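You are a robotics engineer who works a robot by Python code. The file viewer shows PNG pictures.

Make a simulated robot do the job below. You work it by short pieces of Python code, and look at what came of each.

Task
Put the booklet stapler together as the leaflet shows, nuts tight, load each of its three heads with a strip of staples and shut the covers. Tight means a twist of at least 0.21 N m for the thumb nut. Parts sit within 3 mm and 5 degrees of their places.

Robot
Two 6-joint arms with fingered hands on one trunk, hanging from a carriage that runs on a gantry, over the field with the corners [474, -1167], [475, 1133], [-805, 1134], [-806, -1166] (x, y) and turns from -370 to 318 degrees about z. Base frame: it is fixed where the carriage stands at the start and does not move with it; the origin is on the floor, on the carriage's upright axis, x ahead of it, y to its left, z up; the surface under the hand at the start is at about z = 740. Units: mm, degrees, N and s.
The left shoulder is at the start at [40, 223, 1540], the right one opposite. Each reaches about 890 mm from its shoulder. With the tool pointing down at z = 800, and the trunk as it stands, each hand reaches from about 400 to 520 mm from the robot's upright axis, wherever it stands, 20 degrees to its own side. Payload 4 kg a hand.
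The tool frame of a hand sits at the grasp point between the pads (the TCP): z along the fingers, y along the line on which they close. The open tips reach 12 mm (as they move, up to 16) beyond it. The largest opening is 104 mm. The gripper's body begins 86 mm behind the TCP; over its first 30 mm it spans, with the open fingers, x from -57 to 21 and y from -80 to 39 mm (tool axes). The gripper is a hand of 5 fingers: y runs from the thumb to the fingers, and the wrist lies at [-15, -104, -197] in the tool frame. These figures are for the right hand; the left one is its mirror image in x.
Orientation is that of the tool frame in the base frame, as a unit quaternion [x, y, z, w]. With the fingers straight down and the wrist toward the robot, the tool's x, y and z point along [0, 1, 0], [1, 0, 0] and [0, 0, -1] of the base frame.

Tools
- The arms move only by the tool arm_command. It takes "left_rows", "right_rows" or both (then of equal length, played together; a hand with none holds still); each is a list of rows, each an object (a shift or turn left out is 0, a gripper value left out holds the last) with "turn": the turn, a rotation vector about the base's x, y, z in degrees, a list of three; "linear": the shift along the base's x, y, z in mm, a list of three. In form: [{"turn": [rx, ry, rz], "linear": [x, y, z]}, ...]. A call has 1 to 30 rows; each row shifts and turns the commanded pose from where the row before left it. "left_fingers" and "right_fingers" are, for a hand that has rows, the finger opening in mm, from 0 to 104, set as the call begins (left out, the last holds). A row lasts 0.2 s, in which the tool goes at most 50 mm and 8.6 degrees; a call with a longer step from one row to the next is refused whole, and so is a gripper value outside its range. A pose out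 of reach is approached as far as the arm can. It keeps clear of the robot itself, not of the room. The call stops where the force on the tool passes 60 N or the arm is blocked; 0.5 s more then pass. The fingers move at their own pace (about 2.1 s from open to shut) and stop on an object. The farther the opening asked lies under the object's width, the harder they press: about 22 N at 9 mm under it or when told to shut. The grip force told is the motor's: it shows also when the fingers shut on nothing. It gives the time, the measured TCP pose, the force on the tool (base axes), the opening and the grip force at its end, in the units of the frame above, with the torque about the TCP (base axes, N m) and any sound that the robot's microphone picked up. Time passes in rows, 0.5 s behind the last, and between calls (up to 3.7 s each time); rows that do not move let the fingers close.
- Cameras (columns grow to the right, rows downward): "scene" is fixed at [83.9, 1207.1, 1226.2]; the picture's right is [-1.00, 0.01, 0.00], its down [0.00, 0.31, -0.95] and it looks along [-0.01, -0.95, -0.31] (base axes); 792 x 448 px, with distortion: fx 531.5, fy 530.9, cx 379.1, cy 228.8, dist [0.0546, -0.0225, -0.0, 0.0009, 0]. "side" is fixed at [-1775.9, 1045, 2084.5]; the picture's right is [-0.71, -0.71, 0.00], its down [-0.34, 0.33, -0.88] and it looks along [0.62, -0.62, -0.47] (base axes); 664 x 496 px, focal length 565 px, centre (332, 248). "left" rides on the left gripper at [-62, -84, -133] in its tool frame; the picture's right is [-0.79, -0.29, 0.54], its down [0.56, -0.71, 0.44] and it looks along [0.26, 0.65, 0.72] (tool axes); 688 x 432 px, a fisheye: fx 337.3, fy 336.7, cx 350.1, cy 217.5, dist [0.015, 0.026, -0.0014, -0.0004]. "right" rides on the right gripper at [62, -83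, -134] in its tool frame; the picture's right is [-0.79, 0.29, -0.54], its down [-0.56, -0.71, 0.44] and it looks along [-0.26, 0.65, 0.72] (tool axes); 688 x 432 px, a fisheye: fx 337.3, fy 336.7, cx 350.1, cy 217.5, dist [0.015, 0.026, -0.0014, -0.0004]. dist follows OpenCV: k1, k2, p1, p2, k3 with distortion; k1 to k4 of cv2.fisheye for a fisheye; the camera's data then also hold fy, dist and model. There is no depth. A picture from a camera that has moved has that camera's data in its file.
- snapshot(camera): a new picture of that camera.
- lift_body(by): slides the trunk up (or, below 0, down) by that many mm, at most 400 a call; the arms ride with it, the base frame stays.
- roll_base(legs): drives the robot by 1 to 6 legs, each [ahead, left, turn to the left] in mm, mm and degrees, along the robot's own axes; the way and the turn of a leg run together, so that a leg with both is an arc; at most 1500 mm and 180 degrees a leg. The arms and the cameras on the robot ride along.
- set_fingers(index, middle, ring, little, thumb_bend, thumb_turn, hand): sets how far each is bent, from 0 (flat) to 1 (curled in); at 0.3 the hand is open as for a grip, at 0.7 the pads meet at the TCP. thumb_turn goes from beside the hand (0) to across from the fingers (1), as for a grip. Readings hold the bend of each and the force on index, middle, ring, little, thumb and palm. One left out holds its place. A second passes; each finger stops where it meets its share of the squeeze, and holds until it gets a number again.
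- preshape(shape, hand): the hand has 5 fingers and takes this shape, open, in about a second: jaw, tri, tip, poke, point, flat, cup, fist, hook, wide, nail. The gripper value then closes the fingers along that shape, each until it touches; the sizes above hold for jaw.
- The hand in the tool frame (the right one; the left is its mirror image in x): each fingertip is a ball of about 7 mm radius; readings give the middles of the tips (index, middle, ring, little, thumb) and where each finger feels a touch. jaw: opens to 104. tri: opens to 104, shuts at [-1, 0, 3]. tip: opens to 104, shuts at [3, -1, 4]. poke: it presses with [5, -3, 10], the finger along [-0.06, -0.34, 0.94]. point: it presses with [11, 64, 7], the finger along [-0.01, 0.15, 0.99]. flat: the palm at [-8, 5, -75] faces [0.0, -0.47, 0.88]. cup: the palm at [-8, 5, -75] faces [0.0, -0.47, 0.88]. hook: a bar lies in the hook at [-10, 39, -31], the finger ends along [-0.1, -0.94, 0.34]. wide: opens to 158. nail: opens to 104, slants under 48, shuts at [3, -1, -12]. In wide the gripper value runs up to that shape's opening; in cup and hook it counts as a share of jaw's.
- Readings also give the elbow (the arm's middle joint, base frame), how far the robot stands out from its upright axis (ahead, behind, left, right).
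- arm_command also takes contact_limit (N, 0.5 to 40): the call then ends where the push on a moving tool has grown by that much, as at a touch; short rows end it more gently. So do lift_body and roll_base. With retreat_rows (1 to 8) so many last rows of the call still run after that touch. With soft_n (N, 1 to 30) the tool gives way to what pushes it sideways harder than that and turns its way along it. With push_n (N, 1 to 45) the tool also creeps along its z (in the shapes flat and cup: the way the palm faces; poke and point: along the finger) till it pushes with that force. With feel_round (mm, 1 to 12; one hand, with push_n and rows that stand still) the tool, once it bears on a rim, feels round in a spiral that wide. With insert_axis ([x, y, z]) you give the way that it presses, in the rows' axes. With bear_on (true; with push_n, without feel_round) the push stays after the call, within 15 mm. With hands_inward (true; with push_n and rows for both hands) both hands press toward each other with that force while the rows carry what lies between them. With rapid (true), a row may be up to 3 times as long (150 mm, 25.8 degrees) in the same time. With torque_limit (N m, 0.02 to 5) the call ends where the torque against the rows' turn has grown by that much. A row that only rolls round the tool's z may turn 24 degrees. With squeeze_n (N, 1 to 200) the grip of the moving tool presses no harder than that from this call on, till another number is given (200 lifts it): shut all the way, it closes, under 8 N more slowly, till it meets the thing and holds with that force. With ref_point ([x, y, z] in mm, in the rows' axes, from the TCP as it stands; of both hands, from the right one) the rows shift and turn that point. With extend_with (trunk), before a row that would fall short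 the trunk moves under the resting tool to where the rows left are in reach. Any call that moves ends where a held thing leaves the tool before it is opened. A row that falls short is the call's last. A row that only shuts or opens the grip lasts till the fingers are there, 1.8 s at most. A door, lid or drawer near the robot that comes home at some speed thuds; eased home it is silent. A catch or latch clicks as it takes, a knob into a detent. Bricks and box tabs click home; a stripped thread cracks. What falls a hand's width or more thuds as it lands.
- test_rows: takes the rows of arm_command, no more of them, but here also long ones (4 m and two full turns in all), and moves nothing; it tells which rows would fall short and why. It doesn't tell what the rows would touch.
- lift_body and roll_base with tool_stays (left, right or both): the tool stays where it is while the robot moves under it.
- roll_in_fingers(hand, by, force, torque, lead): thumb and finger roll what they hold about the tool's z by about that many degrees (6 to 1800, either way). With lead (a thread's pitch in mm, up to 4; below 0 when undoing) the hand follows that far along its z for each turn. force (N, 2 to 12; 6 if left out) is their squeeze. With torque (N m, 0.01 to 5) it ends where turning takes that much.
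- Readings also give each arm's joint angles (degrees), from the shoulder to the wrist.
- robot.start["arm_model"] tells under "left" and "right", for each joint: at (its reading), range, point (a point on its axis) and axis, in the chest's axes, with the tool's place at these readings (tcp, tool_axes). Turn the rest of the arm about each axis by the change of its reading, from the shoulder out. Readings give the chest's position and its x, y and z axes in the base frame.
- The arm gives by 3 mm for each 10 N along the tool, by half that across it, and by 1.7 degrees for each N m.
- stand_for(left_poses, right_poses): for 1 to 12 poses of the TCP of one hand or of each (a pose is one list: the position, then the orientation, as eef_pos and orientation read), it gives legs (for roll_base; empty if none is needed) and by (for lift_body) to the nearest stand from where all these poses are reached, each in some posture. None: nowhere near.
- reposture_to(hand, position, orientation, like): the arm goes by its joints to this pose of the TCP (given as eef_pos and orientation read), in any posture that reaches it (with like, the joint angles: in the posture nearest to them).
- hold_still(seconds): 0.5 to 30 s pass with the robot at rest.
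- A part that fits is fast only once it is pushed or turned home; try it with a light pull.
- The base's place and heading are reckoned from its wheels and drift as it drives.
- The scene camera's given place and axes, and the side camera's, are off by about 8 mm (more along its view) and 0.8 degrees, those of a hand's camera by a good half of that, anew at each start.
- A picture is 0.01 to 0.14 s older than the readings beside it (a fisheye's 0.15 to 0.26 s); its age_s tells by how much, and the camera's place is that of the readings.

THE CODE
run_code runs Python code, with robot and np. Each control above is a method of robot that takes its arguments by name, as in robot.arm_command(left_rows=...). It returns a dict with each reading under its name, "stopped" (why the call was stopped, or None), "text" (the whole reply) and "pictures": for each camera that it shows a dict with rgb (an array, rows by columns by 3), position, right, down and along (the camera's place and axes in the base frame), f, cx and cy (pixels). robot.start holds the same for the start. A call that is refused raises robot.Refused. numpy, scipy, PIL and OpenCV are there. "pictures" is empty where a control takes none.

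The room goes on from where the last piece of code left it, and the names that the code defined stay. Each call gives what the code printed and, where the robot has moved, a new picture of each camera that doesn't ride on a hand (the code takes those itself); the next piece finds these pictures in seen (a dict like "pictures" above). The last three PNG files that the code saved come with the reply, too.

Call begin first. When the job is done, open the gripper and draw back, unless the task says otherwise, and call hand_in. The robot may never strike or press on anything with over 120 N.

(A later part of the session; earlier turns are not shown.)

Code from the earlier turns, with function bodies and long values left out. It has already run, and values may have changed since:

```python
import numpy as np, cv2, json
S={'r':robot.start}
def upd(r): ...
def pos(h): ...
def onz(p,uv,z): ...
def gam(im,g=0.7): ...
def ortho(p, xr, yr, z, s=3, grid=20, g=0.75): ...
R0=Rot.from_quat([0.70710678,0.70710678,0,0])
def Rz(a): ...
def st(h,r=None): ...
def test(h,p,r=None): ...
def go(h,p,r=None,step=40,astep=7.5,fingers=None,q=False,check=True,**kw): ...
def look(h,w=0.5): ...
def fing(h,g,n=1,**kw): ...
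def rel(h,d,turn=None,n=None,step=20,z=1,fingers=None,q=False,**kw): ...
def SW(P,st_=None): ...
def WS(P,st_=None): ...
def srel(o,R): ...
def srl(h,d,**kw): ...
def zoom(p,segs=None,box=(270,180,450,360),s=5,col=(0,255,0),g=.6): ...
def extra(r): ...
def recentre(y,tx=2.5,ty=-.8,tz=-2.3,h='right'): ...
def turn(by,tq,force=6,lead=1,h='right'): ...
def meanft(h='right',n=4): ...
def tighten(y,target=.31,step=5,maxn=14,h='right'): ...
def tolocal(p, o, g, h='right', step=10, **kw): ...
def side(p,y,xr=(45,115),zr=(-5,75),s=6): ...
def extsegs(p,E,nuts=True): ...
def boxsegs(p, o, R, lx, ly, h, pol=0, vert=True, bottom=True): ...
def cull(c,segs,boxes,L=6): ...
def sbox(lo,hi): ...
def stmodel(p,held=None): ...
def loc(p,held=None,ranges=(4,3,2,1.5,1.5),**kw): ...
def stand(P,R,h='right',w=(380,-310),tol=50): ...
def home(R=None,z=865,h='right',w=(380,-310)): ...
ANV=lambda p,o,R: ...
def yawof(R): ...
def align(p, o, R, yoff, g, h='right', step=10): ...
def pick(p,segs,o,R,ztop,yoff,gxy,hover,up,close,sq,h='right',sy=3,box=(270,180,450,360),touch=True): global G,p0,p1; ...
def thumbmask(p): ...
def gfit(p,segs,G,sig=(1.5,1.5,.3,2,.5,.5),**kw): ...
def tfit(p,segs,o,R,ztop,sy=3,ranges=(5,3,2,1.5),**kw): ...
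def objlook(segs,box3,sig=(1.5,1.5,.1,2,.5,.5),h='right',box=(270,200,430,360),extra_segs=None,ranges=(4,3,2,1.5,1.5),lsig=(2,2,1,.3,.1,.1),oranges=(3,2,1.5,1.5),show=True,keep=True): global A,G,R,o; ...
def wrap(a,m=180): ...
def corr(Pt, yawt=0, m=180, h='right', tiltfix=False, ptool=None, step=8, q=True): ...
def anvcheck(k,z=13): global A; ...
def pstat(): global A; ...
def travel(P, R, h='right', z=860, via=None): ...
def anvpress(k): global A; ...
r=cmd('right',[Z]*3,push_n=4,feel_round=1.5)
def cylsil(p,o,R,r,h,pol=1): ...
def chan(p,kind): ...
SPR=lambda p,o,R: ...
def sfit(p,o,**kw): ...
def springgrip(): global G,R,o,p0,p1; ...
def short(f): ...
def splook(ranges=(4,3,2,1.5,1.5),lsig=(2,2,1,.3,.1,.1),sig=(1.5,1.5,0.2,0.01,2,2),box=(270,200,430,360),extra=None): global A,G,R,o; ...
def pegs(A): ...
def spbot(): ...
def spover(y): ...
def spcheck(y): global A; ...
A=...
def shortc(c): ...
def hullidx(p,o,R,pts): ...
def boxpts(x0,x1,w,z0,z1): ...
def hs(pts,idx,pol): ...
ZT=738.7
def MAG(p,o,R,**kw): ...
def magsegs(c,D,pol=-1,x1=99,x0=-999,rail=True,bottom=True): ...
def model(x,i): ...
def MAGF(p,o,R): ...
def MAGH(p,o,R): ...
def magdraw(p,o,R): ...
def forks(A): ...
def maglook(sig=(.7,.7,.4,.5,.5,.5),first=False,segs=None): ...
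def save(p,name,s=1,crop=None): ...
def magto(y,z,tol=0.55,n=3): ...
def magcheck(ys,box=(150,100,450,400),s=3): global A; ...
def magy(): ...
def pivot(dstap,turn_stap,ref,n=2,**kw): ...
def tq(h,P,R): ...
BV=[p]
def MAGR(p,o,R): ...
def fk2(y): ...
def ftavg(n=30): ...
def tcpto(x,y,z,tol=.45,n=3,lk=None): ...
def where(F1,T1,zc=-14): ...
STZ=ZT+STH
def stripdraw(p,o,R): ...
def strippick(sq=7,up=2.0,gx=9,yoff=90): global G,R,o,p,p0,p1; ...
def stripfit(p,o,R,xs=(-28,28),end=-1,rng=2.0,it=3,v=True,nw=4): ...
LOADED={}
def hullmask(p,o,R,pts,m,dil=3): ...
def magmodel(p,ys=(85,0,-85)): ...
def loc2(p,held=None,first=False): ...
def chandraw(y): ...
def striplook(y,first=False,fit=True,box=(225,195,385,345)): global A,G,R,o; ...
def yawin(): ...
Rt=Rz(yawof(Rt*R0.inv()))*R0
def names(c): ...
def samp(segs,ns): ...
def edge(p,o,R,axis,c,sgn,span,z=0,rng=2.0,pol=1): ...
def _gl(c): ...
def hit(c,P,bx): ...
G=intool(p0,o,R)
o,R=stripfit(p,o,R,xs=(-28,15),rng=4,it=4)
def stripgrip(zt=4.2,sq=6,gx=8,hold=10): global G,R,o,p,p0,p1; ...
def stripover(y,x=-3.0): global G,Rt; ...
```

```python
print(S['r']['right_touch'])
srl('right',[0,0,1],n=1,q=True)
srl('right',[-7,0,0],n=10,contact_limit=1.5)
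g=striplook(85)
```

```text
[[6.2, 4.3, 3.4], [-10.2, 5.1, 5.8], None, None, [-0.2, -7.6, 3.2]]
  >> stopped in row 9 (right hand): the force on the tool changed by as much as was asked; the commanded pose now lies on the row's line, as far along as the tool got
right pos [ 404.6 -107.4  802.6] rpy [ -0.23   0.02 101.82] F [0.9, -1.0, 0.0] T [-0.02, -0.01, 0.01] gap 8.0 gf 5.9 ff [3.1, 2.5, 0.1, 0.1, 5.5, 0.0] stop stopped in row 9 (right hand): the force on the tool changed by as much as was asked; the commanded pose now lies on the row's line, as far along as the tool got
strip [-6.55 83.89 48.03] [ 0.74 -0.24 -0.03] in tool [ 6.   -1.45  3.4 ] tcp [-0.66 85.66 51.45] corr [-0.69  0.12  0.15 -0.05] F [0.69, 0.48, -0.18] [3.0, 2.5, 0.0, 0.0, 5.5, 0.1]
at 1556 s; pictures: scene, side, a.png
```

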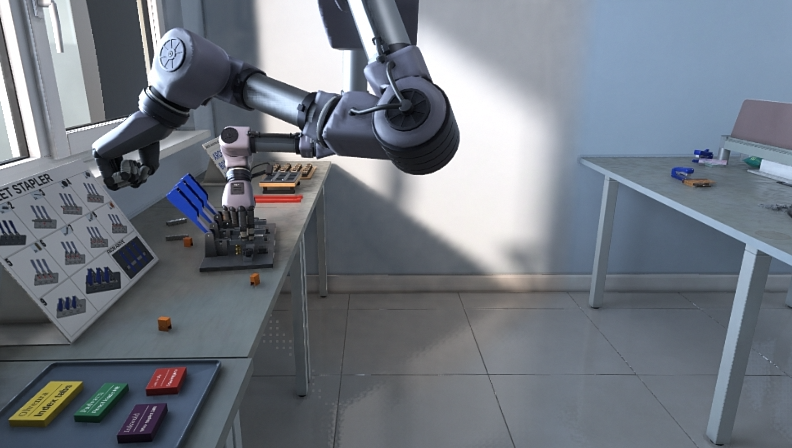

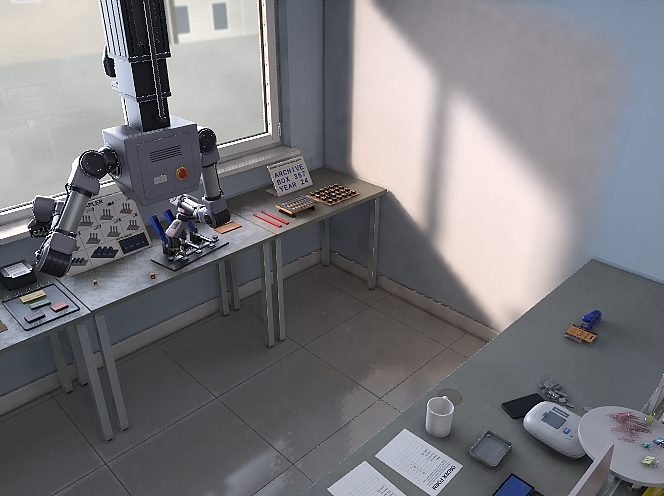

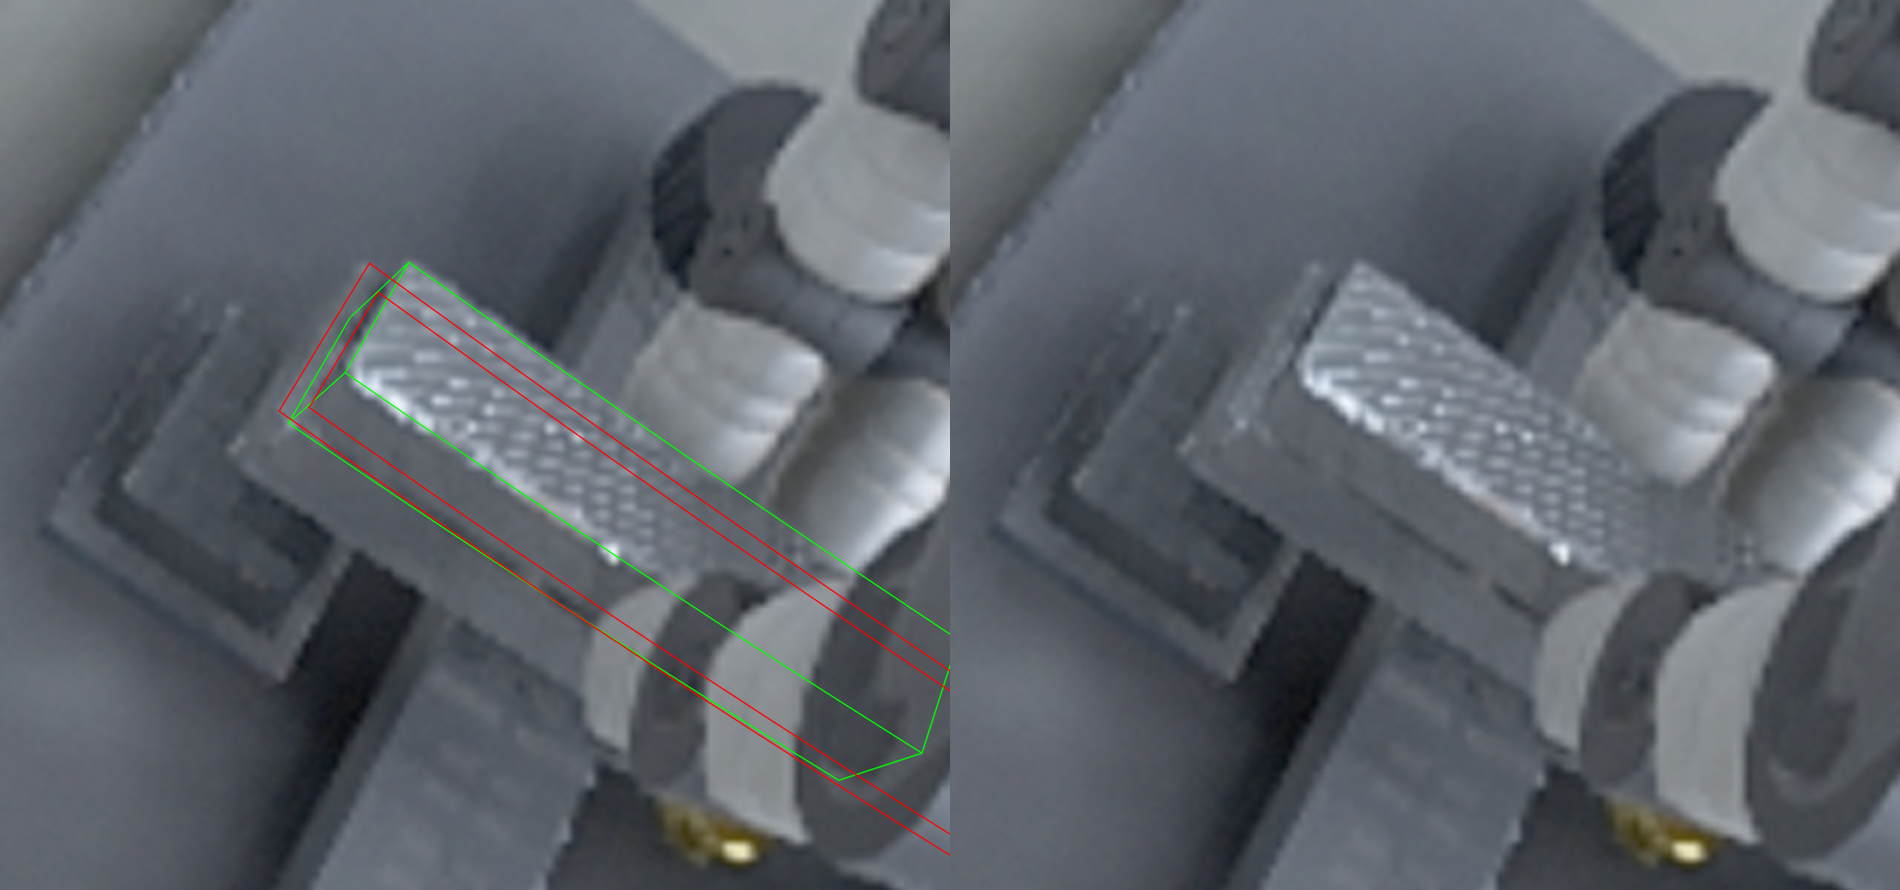

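```python
srl('right',[0.2,0.6,-7],n=8,contact_limit=1.5)
g=striplook(85)
if WS(o)[2]<47.5:
    fing('right',24,n=4)
    rel('right',[0,0,40],n=5,q=True)
    LOADED[85]=-40
    def stripcheck(y,box=(200,190,400,370),s=5):
        global A
        p=look('right'); A=loc2(p)
        oo,RR=stripfit(A,SW([-6,y,41]),Rz(8.7),xs=(-28,20),rng=2.5)
        print('strip',*srel(oo,RR))
        save(np.hstack([zoom(A,stripdraw(A,oo,RR)[:4]+chandraw(y),box=box,s=s),zoom(A,None,box=box,s=s)]),'b.png')
    stripcheck(85)
```

```text
>> stopped in row 2 (right hand): the force on the tool changed by as much as was asked; the commanded pose now lies on the row's line, as far along as the tool got
right pos [ 404.7 -107.3  802.2] rpy [ -0.23   0.02 101.82] F [-0.3, 0.0, 0.3] T [0.02, 0.0, 0.04] gap 8.0 gf 6.0 ff [2.9, 3.3, 0.1, 0.0, 5.6, 0.1] stop stopped in row 2 (right hand): the force on the tool changed by as much as was asked; the commanded pose now lies on the row's line, as far along as the tool got
strip [-6.54 84.06 47.53] [ 0.99 -0.24 -0.02] in tool [ 6.1  -1.48  3.4 ] tcp [-0.54 85.88 50.95] corr [-0.67  0.09  0.25 -0.05] F [-0.15, -0.46, 1.0] [2.9, 3.1, 0.0, 0.1, 5.6, 0.1]
at 1557 s; pictures: scene, side, a.png
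```

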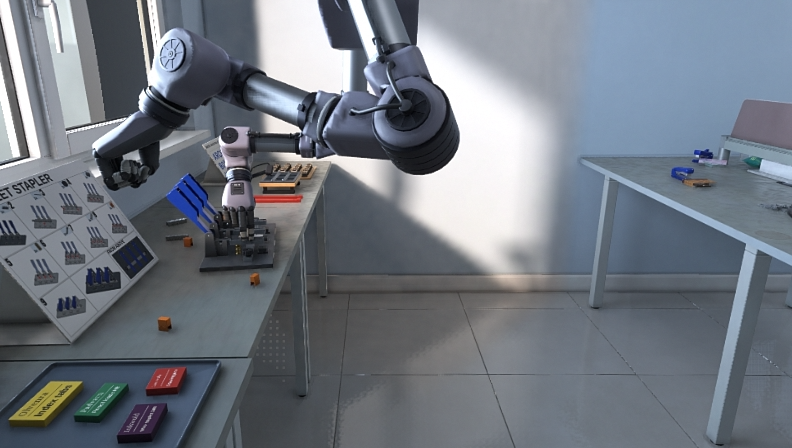

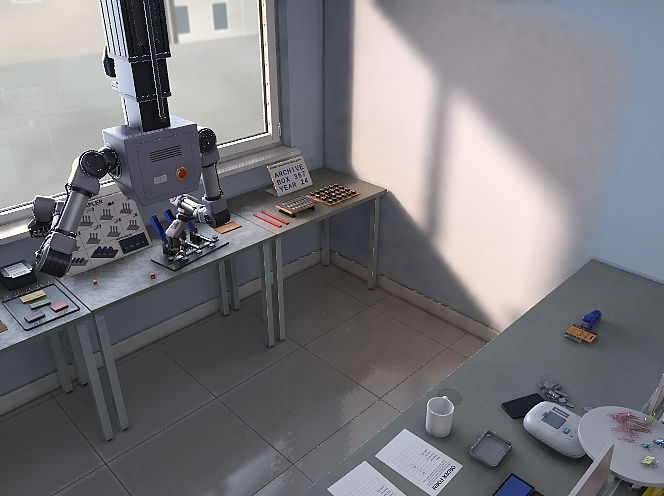

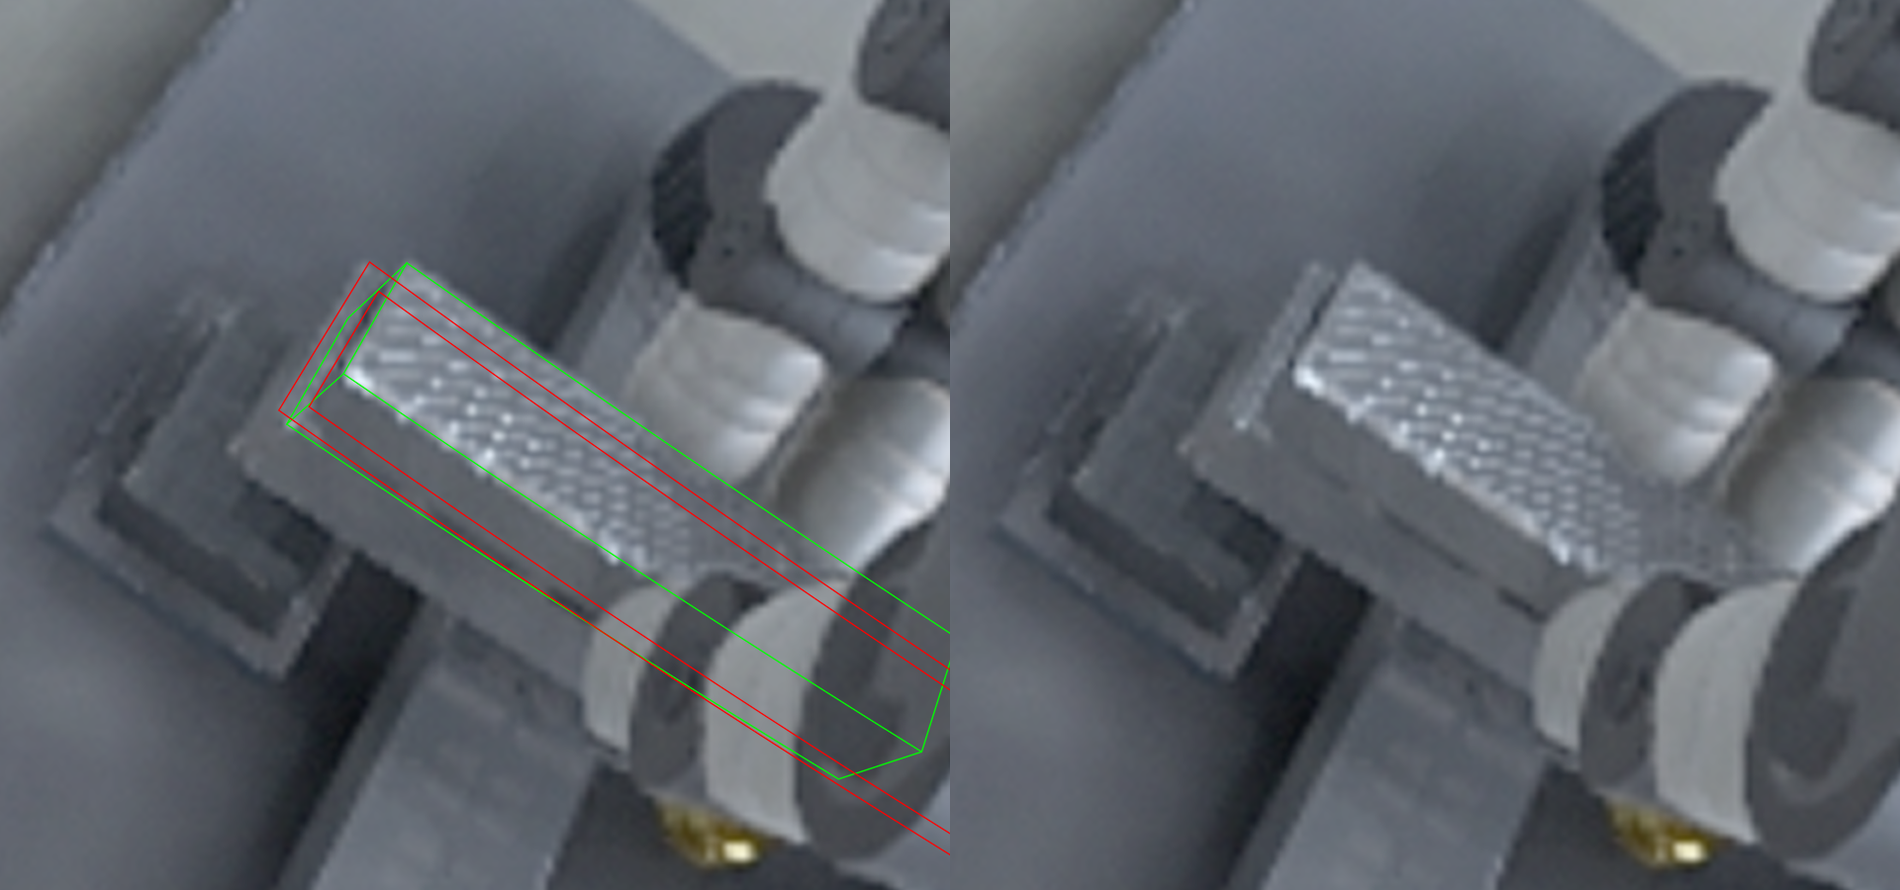

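```python
def stripcheck(y,box=(200,190,400,370),s=5):
    global A
    p=look('right'); A=loc2(p)
    oo,RR=stripfit(A,SW([-6,y,41]),Rz(8.7),xs=(-28,20),rng=2.5)
    print('strip',*srel(oo,RR))
    save(np.hstack([zoom(A,stripdraw(A,oo,RR)[:4]+chandraw(y),box=box,s=s),zoom(A,None,box=box,s=s)]),'b.png')
fing('right',24,n=4); st('right')
rel('right',[0,0,40],n=5,q=True)
LOADED[85]=-40
stripcheck(85)
```

```text
right pos [ 404.7 -107.3  802.1] rpy [ -0.23   0.02 101.82] F [0.2, -0.2, -0.4] T [-0.03, 0.02, 0.01] gap 23.1 gf 0.1 ff [0.0, 0.0, 0.0, 0.1, 0.0, 0.1] stop None
   widths [12.8 12.7 12.7 13.2] res [-0.   -0.04  0.08 -0.11] grad [91. 97. 71. 52.] [65. 64. 43. 18.] 39
strip [-5.97 84.7  41.  ] [0.08 0.   0.  ]
at 1561 s; pictures: scene, side, b.png
```

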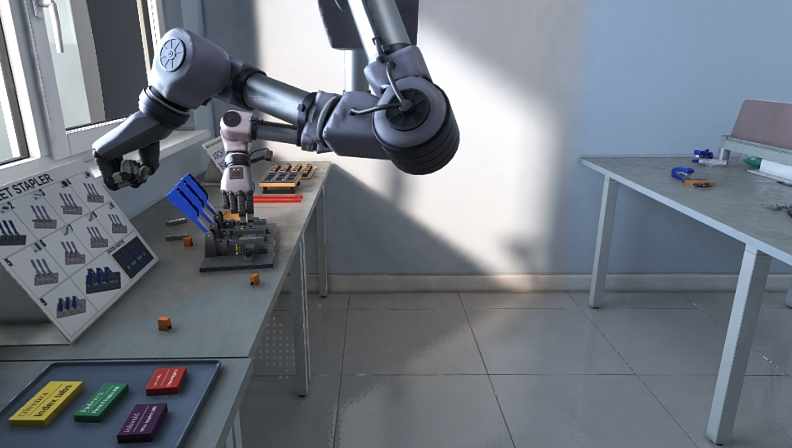

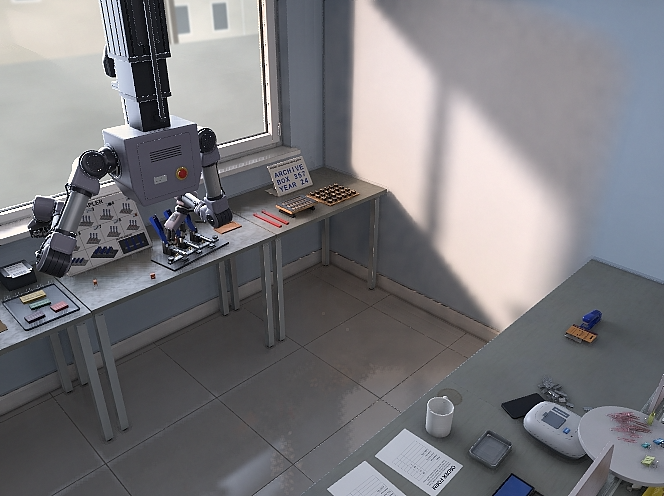

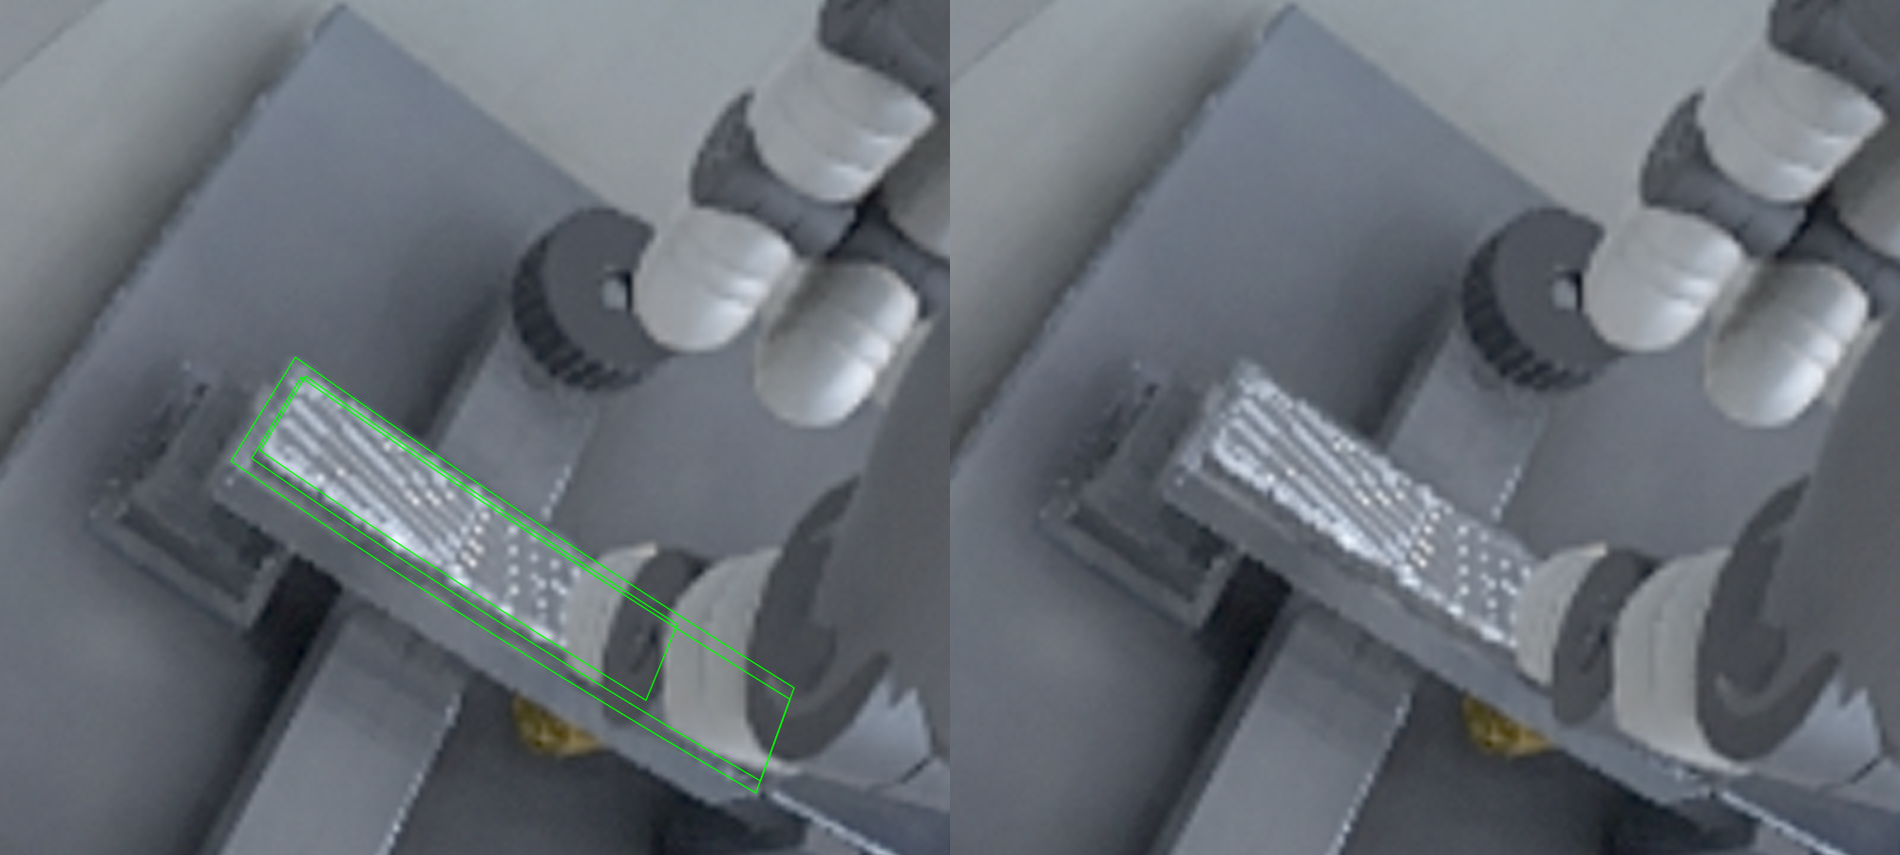

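```python
print('table back edge',onz(BV[0],np.array([520,207])/1.5,ZT))
fing('right',50)
travel([600,-470,880],Rz(70)*R0)
CV=[look('right')]
go('right',[680,-440,880],Rz(70)*R0,q=True); CV.append(look('right'))
save(np.vstack([cv2.resize(gam(v['rgb']),None,fx=2,fy=2,interpolation=cv2.INTER_CUBIC) for v in CV]),'a.png')
st('right'); print(S['r']['stands out'],S['r']['right_elbow'],pos('left'))
```

```text
table back edge [ 863.38 -619.87  738.7 ]
base [89.7, -262.3, -0.4] None
base [191.6, -261.3, -0.1] None
right pos [ 602.4 -469.6  879.6] rpy [ 0.11  0.02 69.85] F [-0.2, -0.5, 0.1] T [0.01, -0.03, 0.01] gap 47.8 gf 0.1 ff [0.0, 0.0, 0.0, 0.0, 0.0, 0.1] stop None
right pos [ 678.1 -438.4  879.4] rpy [-0.32 -0.17 70.3 ] F [-0.4, 0.2, -0.1] T [0.03, -0.02, 0.01] gap 47.8 gf 0.1 ff [0.1, 0.0, 0.1, 0.0, 0.0, 0.0] stop None
[552.0, 138.0, 521.0, 330.0] [339.5, -488.8, 1071.3] [ 532.    71.  1031.8]
at 1573 s; pictures: scene, side, a.png
```

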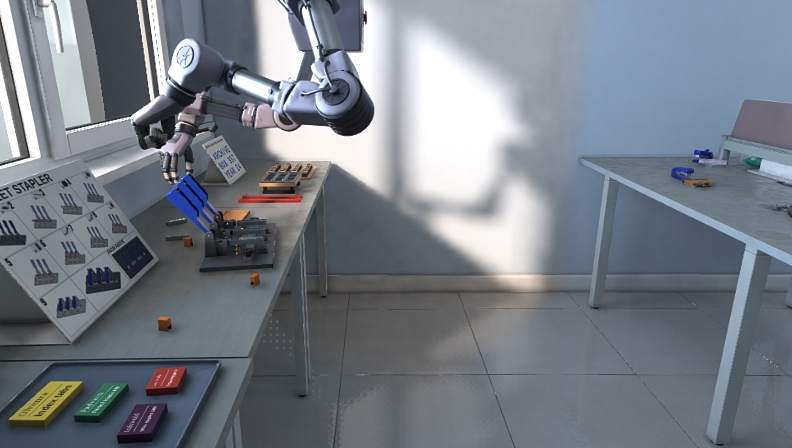

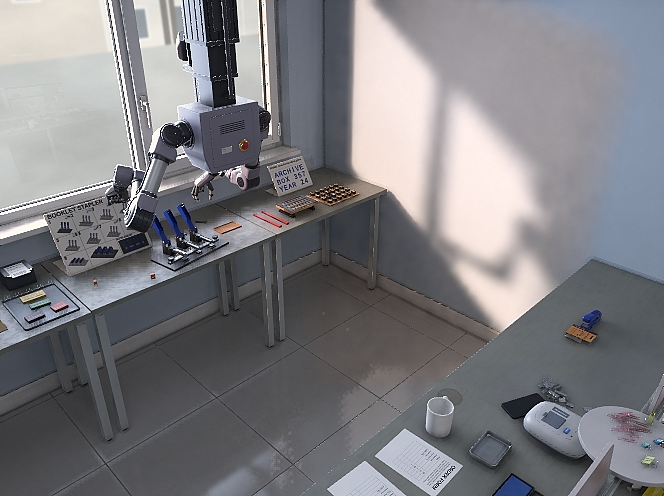

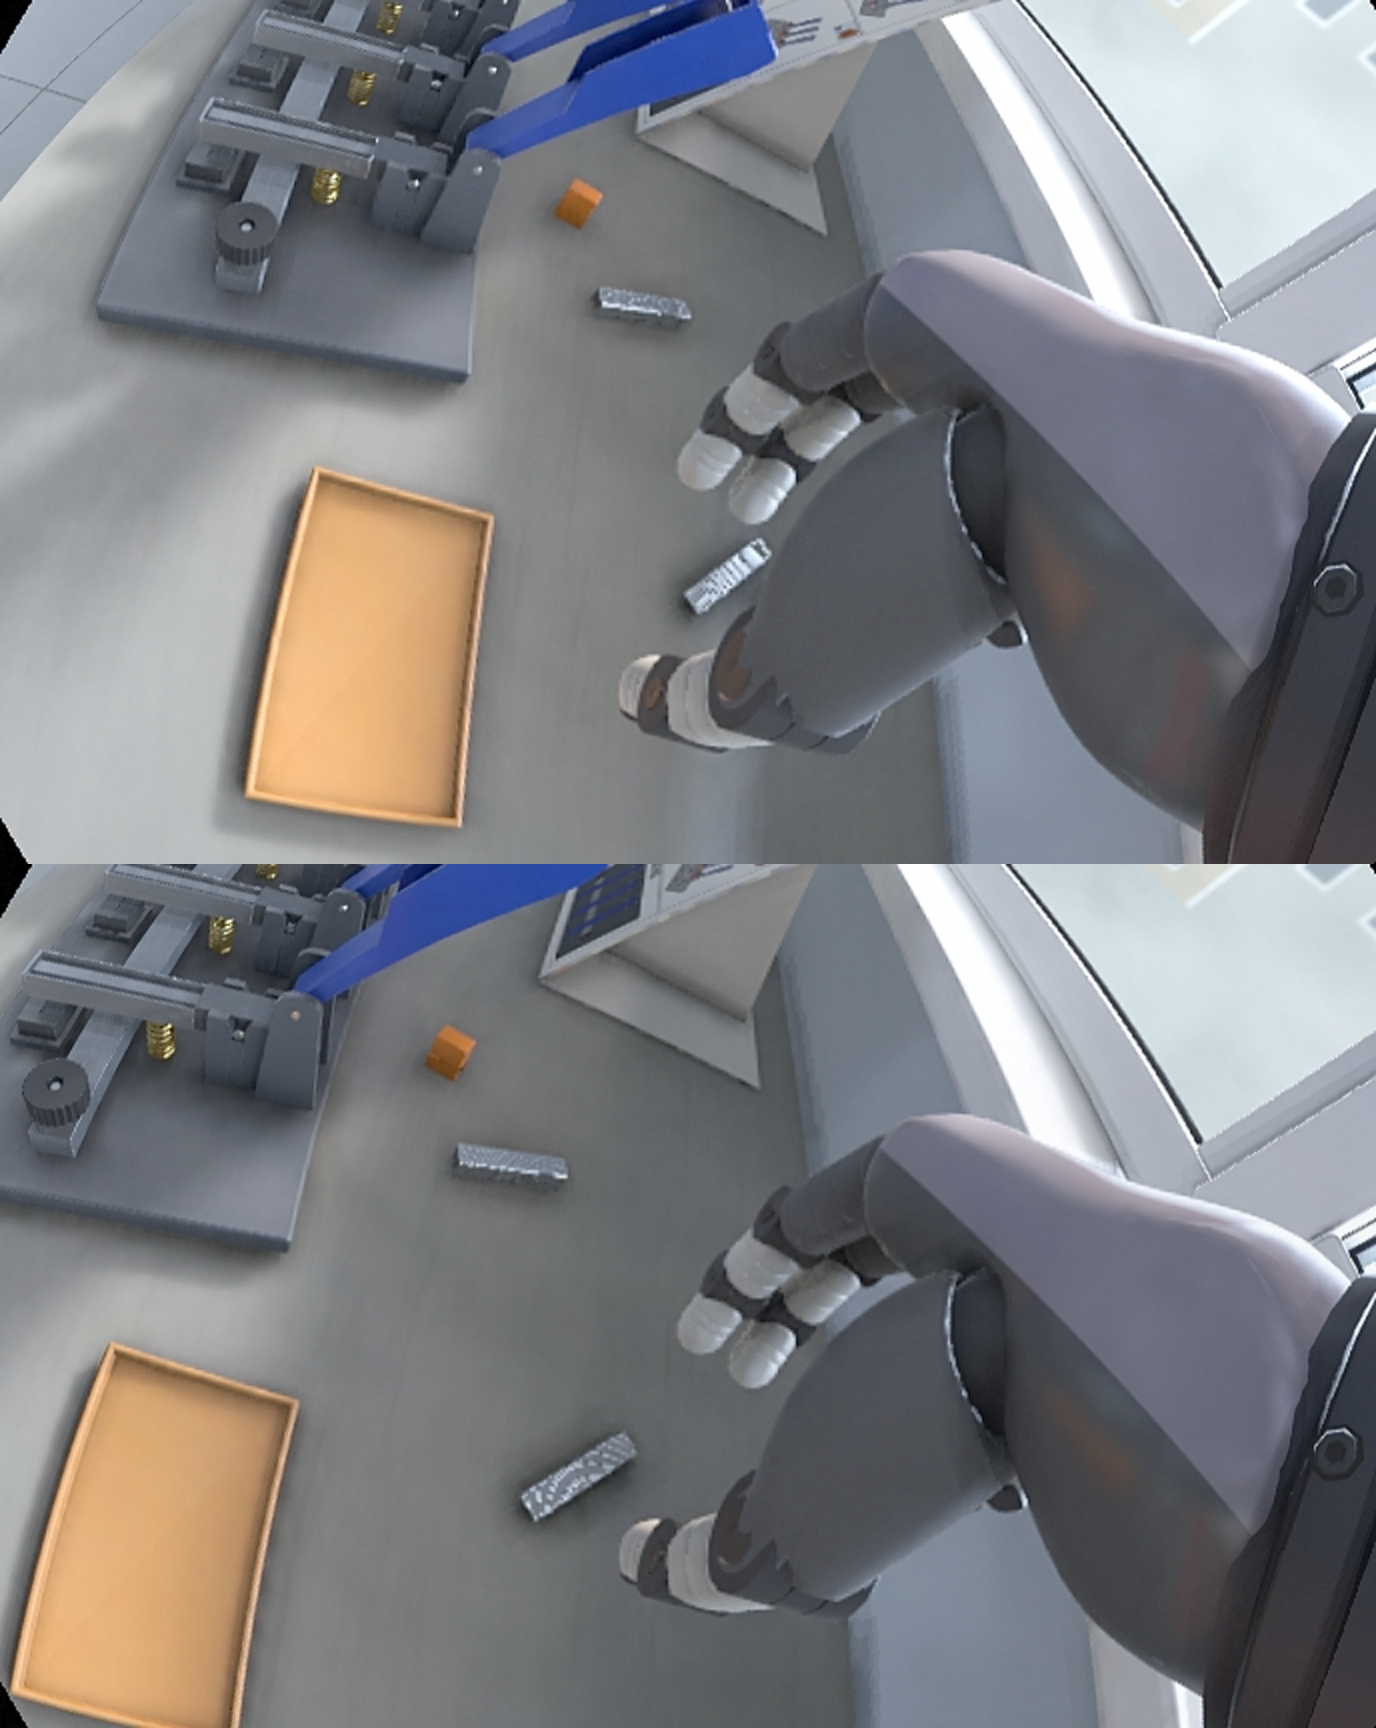

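```python
save(np.vstack([cv2.resize(gam(c['rgb'],.7),None,fx=2,fy=2,interpolation=cv2.INTER_CUBIC) for c in CV[-2:]]),'a.png')
```

```text
at 1573 s; pictures: a.png
```

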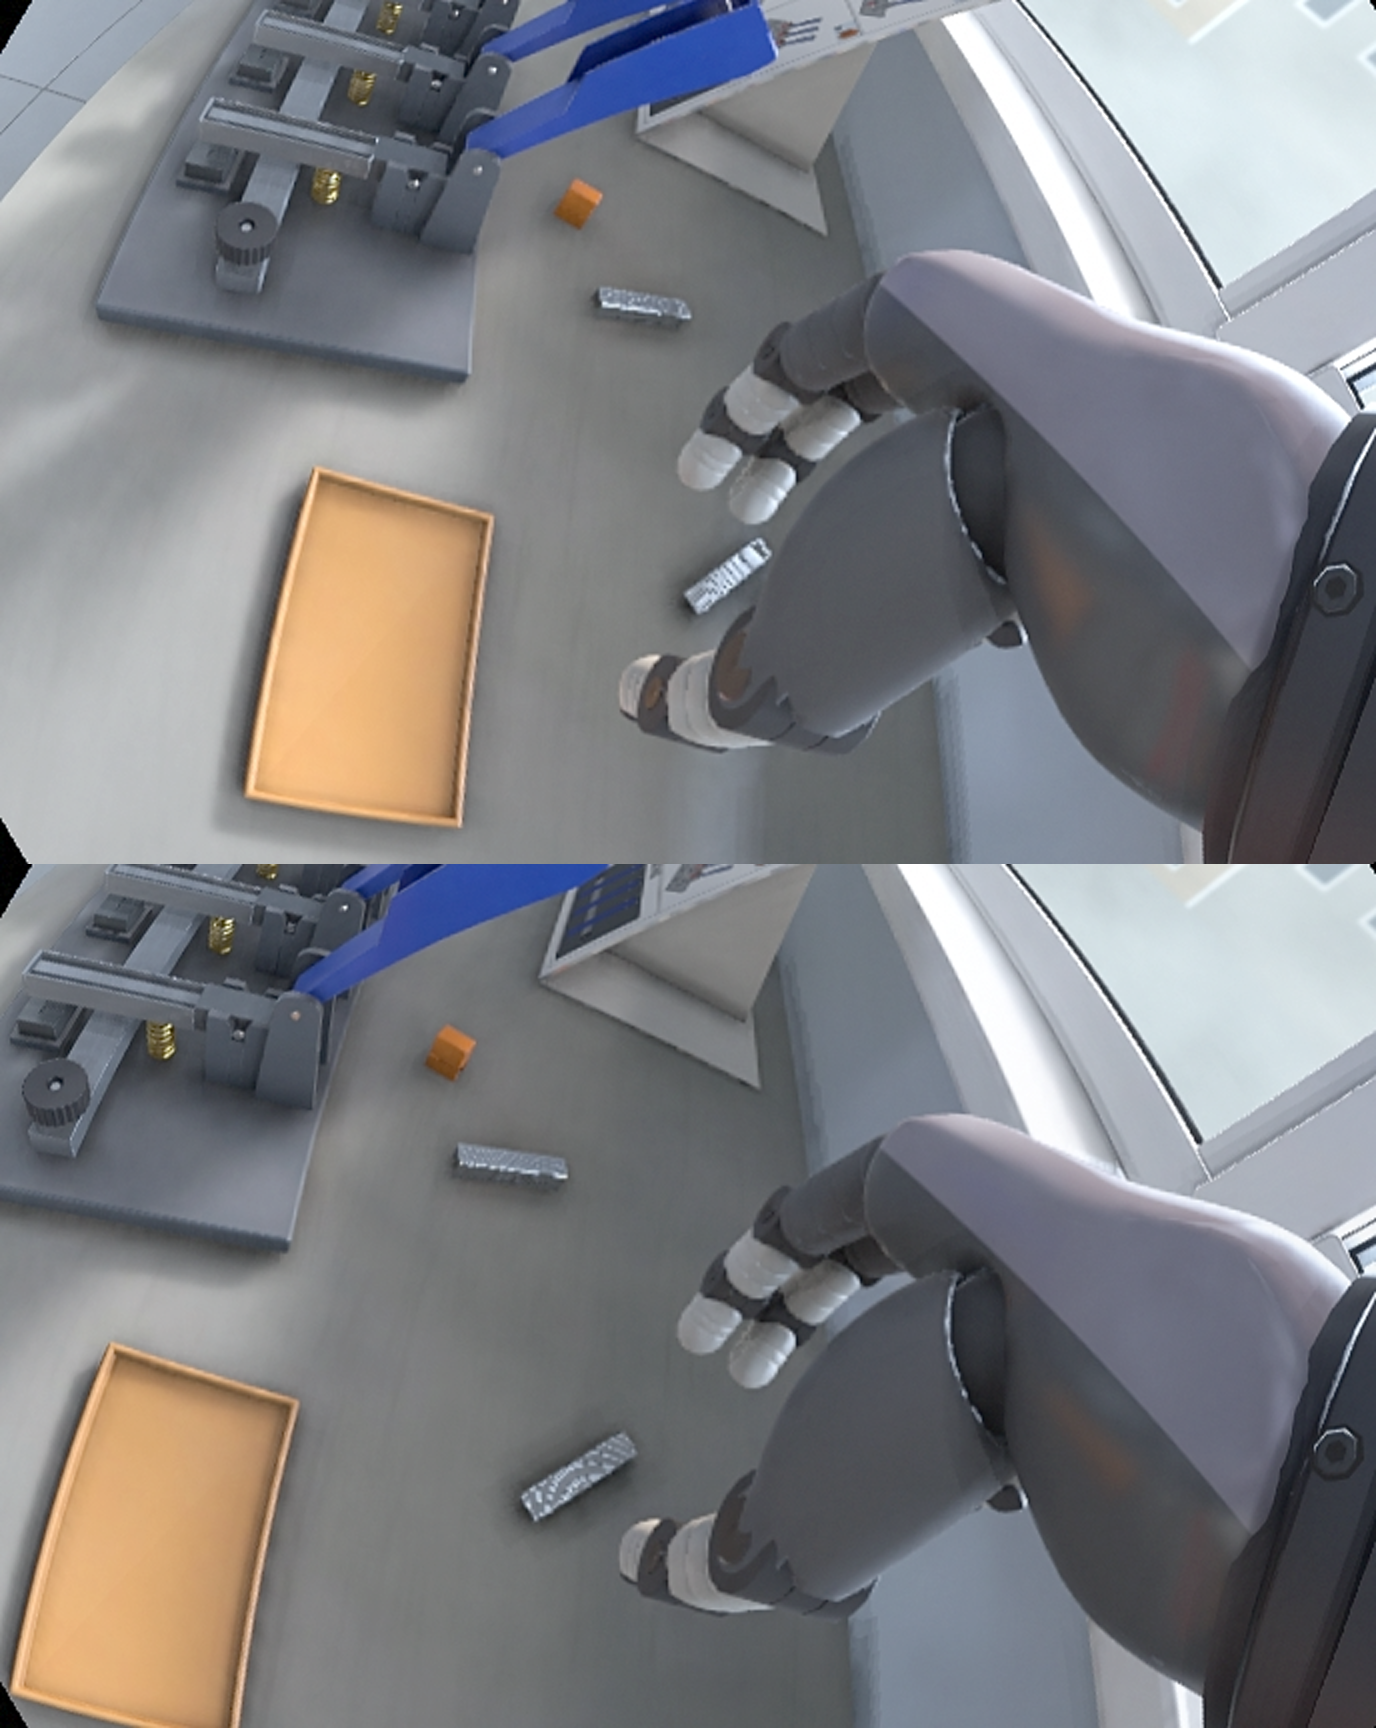

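```python
c1,c2=CV[-2:]
save(np.hstack([ortho(c2,(560,760),(-460,-160),STZ,s=3),ortho(c1,(560,760),(-460,-160),STZ,s=3)]),'a.png')
o2,R2=stripfit(c2,np.array([704,-415,STZ]),Rz(39),xs=(-28,25),rng=5,it=4);print(o2,yawof(R2))
o3,R3=stripfit(c2,np.array([655,-257,STZ]),Rz(0),xs=(-28,25),rng=5,it=4);print(o3,yawof(R3))
save(zoom(c2,stripdraw(c2,o2,R2)+stripdraw(c2,o3,R3),box=(180,60,380,350),s=4),'b.png')
print(S['r']['text'])
```

```text
widths [12.3 12.3 12.1 12.2] res [ 0.03 -0.06  0.05  0.01] grad [76. 66. 63. 43.] [60. 53. 45. 39.] 77
[ 700.08 -414.55  751.2 ] 40.35185072903088
   widths [13.2 11.9 12.9 13.2] res [ 0.11  0.27 -0.87  0.49] grad [ 0. -4. 36. 21.] [-1. -1. 10.  1.] 5
[ 660.52 -256.08  751.2 ] 1.64319971433745
clock: 1573.3
left_eef_pos: [532.0, 71.0, 1031.8]
left_orientation: [0.709, 0.705, 0.0, 0.002]
left_force: [0.1, -0.2, -0.5]
left_mean force: [-0.19, -0.2, -0.09]
left_ft_torque: [-0.02, 0.01, 0.01]
left_finger_gap: 0.0
left_gripper_force: 0.1
left_shape: fist
left_bend: [0.94, 1.0, 1.0, 1.0, 0.98, 0.78]
left_finger forces: [0.0, 0.0, 0.1, 0.0, 0.0, 0.0]
left_fingertips: [[-5.9, -15.2, -47.3], [10.1, -6.9, -57.2], [26.4, -10.1, -62.7], [42.1, -10.6, -67.5], [-21.7, 29.7, -28.5]]
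left_joint angles: [-28.8, 39.7, 0.0, 143.5, 16.0, -72.9, 32.2]
left_elbow: [131.8, 182.4, 1151.6]
right_eef_pos: [678.1, -438.4, 879.4]
right_orientation: [0.171, 0.985, 0.001, 0.003]
right_force: [-0.4, 0.2, -0.1]
right_mean force: [0.25, 0.18, -0.15]
right_ft_torque: [0.03, -0.02, 0.01]
right_finger_gap: 47.8
right_gripper_force: 0.1
right_shape: tri
right_bend: [0.51, 0.51, 0.95, 0.96, 0.51, 1.0]
right_finger forces: [0.1, 0.0, 0.1, 0.0, 0.0, 0.0]
right_fingertips: [[8.5, 32.4, 4.2], [-10.1, 32.2, 4.2], [-25.9, -7.2, -55.2], [-42.5, -9.6, -62.4], [0.2, -32.8, 3.6]]
right_joint angles: [13.2, 1.1, 0.0, 89.8, 35.7, -88.6, -66.9]
right_elbow: [339.5, -488.8, 1071.3]
trunk travel left (down, up): [-573.0, 227.0]
robot x, y, heading: [191.9, -261.3, -0.1]
stands out: [552.0, 138.0, 521.0, 330.0]
chest position: [192.7, -259.7, 1399.7]
chest axes: [[1.0, -0.0024, 0.0], [0.0024, 1.0, 0.0], [0.0, 0.0, 1.0]]
at 1573 s; pictures: a.png, b.png
```

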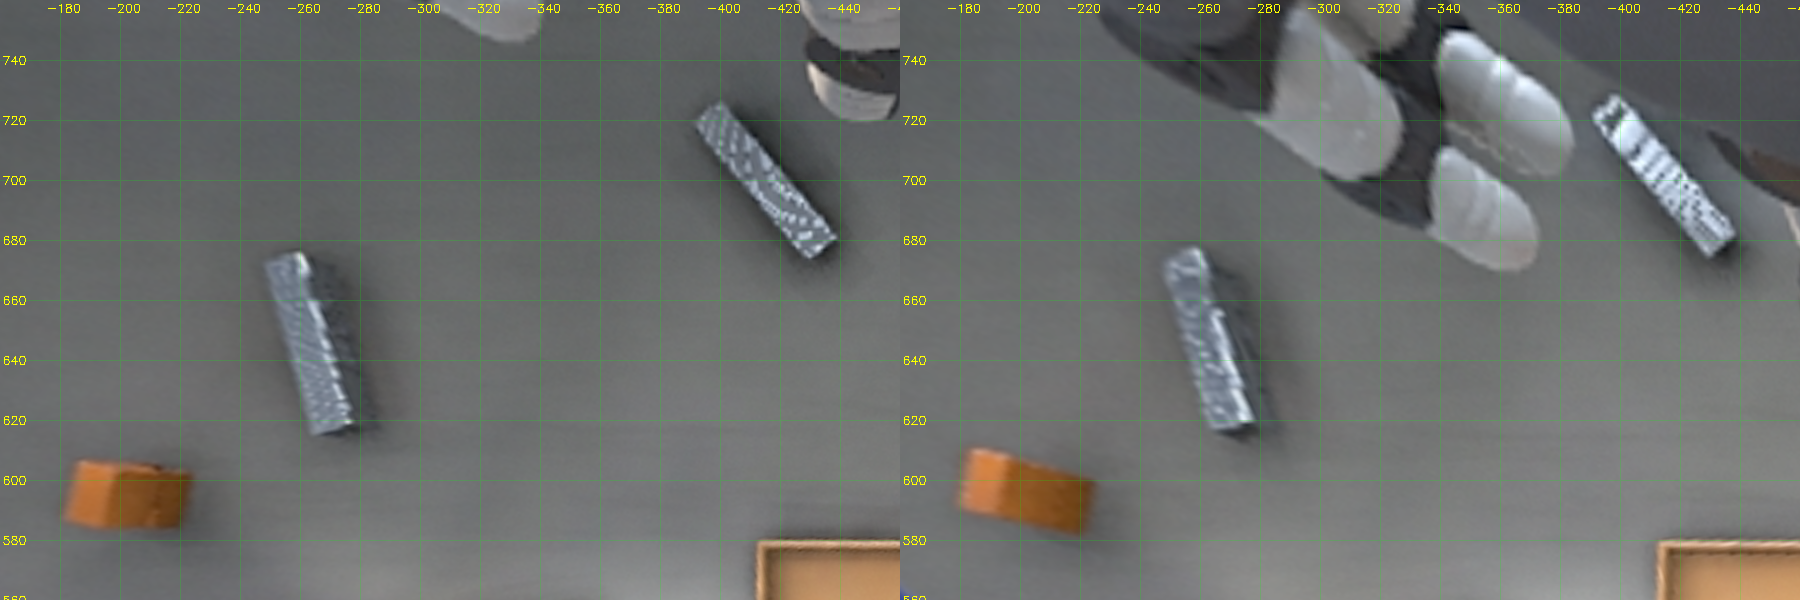

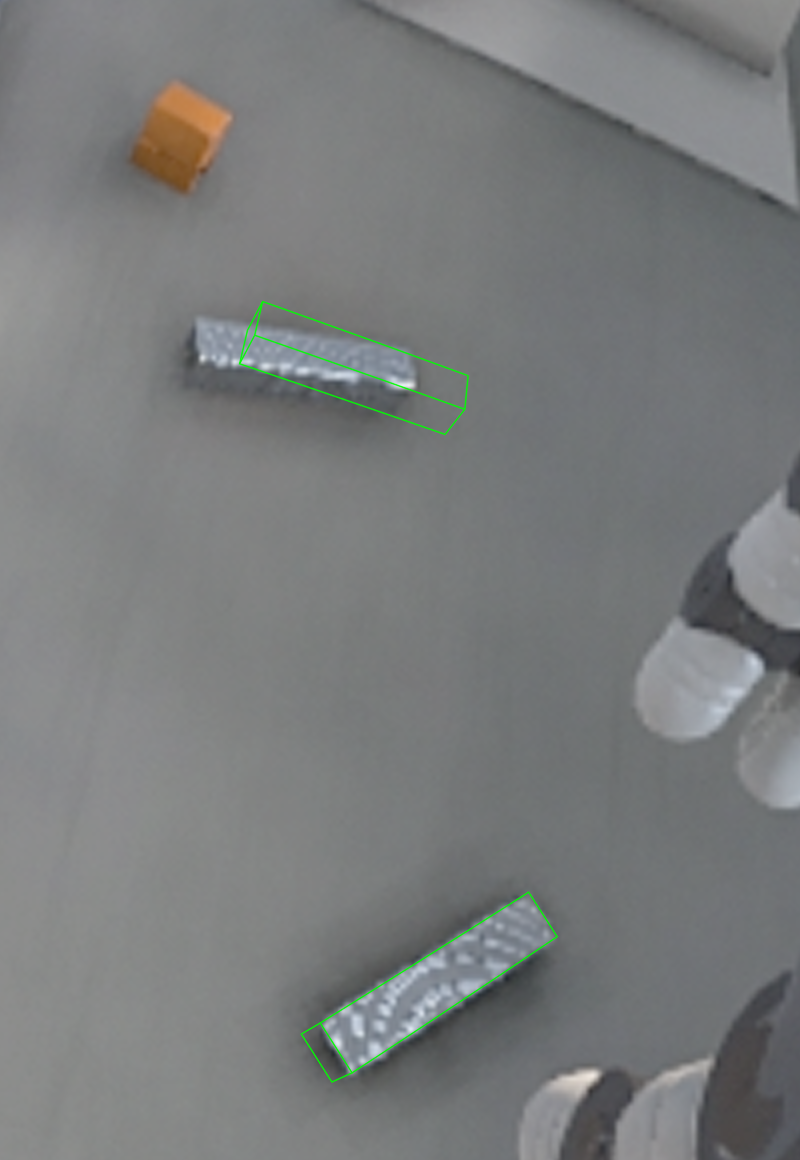

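```python
o3,R3=stripfit(c2,np.array([646.5,-262,STZ]),Rz(15),xs=(-28,25),rng=2,it=3);print(o3,yawof(R3))
OS3=(o3.copy(),R3);OS2=(o2.copy(),Rz(yawof(R2)-180))
go('right',[680,-440,890],Rz(10)*R0)
r=upd(robot.roll_base(legs=[[20,150,0]],tool_stays='right'));print(r['stopped'],r['robot x, y, heading']);st('right')
Rt=Rz(-46.6)*R0
test('right',[696,-419,890],Rt)
print(S['r']['right_joint angles'],S['r']['right_elbow'])
```

```text
widths [13.1 12.8 13.1 13.2] res [ 0.11 -0.04 -0.09  0.1 ] grad [48. 45. 54. 28.] [16. 18. 15. 15.] 49
[ 645.74 -263.01  751.2 ] 15.238144886135865
Traceback (most recent call last):
  File "code187", line 4, in <module>
    go('right',[680,-440,890],Rz(10)*R0)
    ~~^^^^^^^^^^^^^^^^^^^^^^^^^^^^^^^^^^
  File "code11", line 16, in go
    if check: chk(h,rows)
              ~~~^^^^^^^^
  File "code11", line 13, in chk
    if 'every row is in reach' not in t: raise RuntimeError(t)
                                         ^^^^^^^^^^^^^^^^^^^^^
RuntimeError: right hand would fall short: row 9 (row 9: the arm would meet the robot's body; short by 0.0 mm and 4.0 degrees; another posture of the arm reaches the last pose; with extend_with the robot looks for a place from which the rows are in reach)
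right fingertips at the last pose, as now bent (base frame): [[711.0, -428.0, 885.0], [714.0, -446.0, 885.0], [679.0, -468.0, 944.0], [679.0, -485.0, 951.0], [648.0, -447.0, 886.0]]
at 1573 s; pictures: scene, side
```

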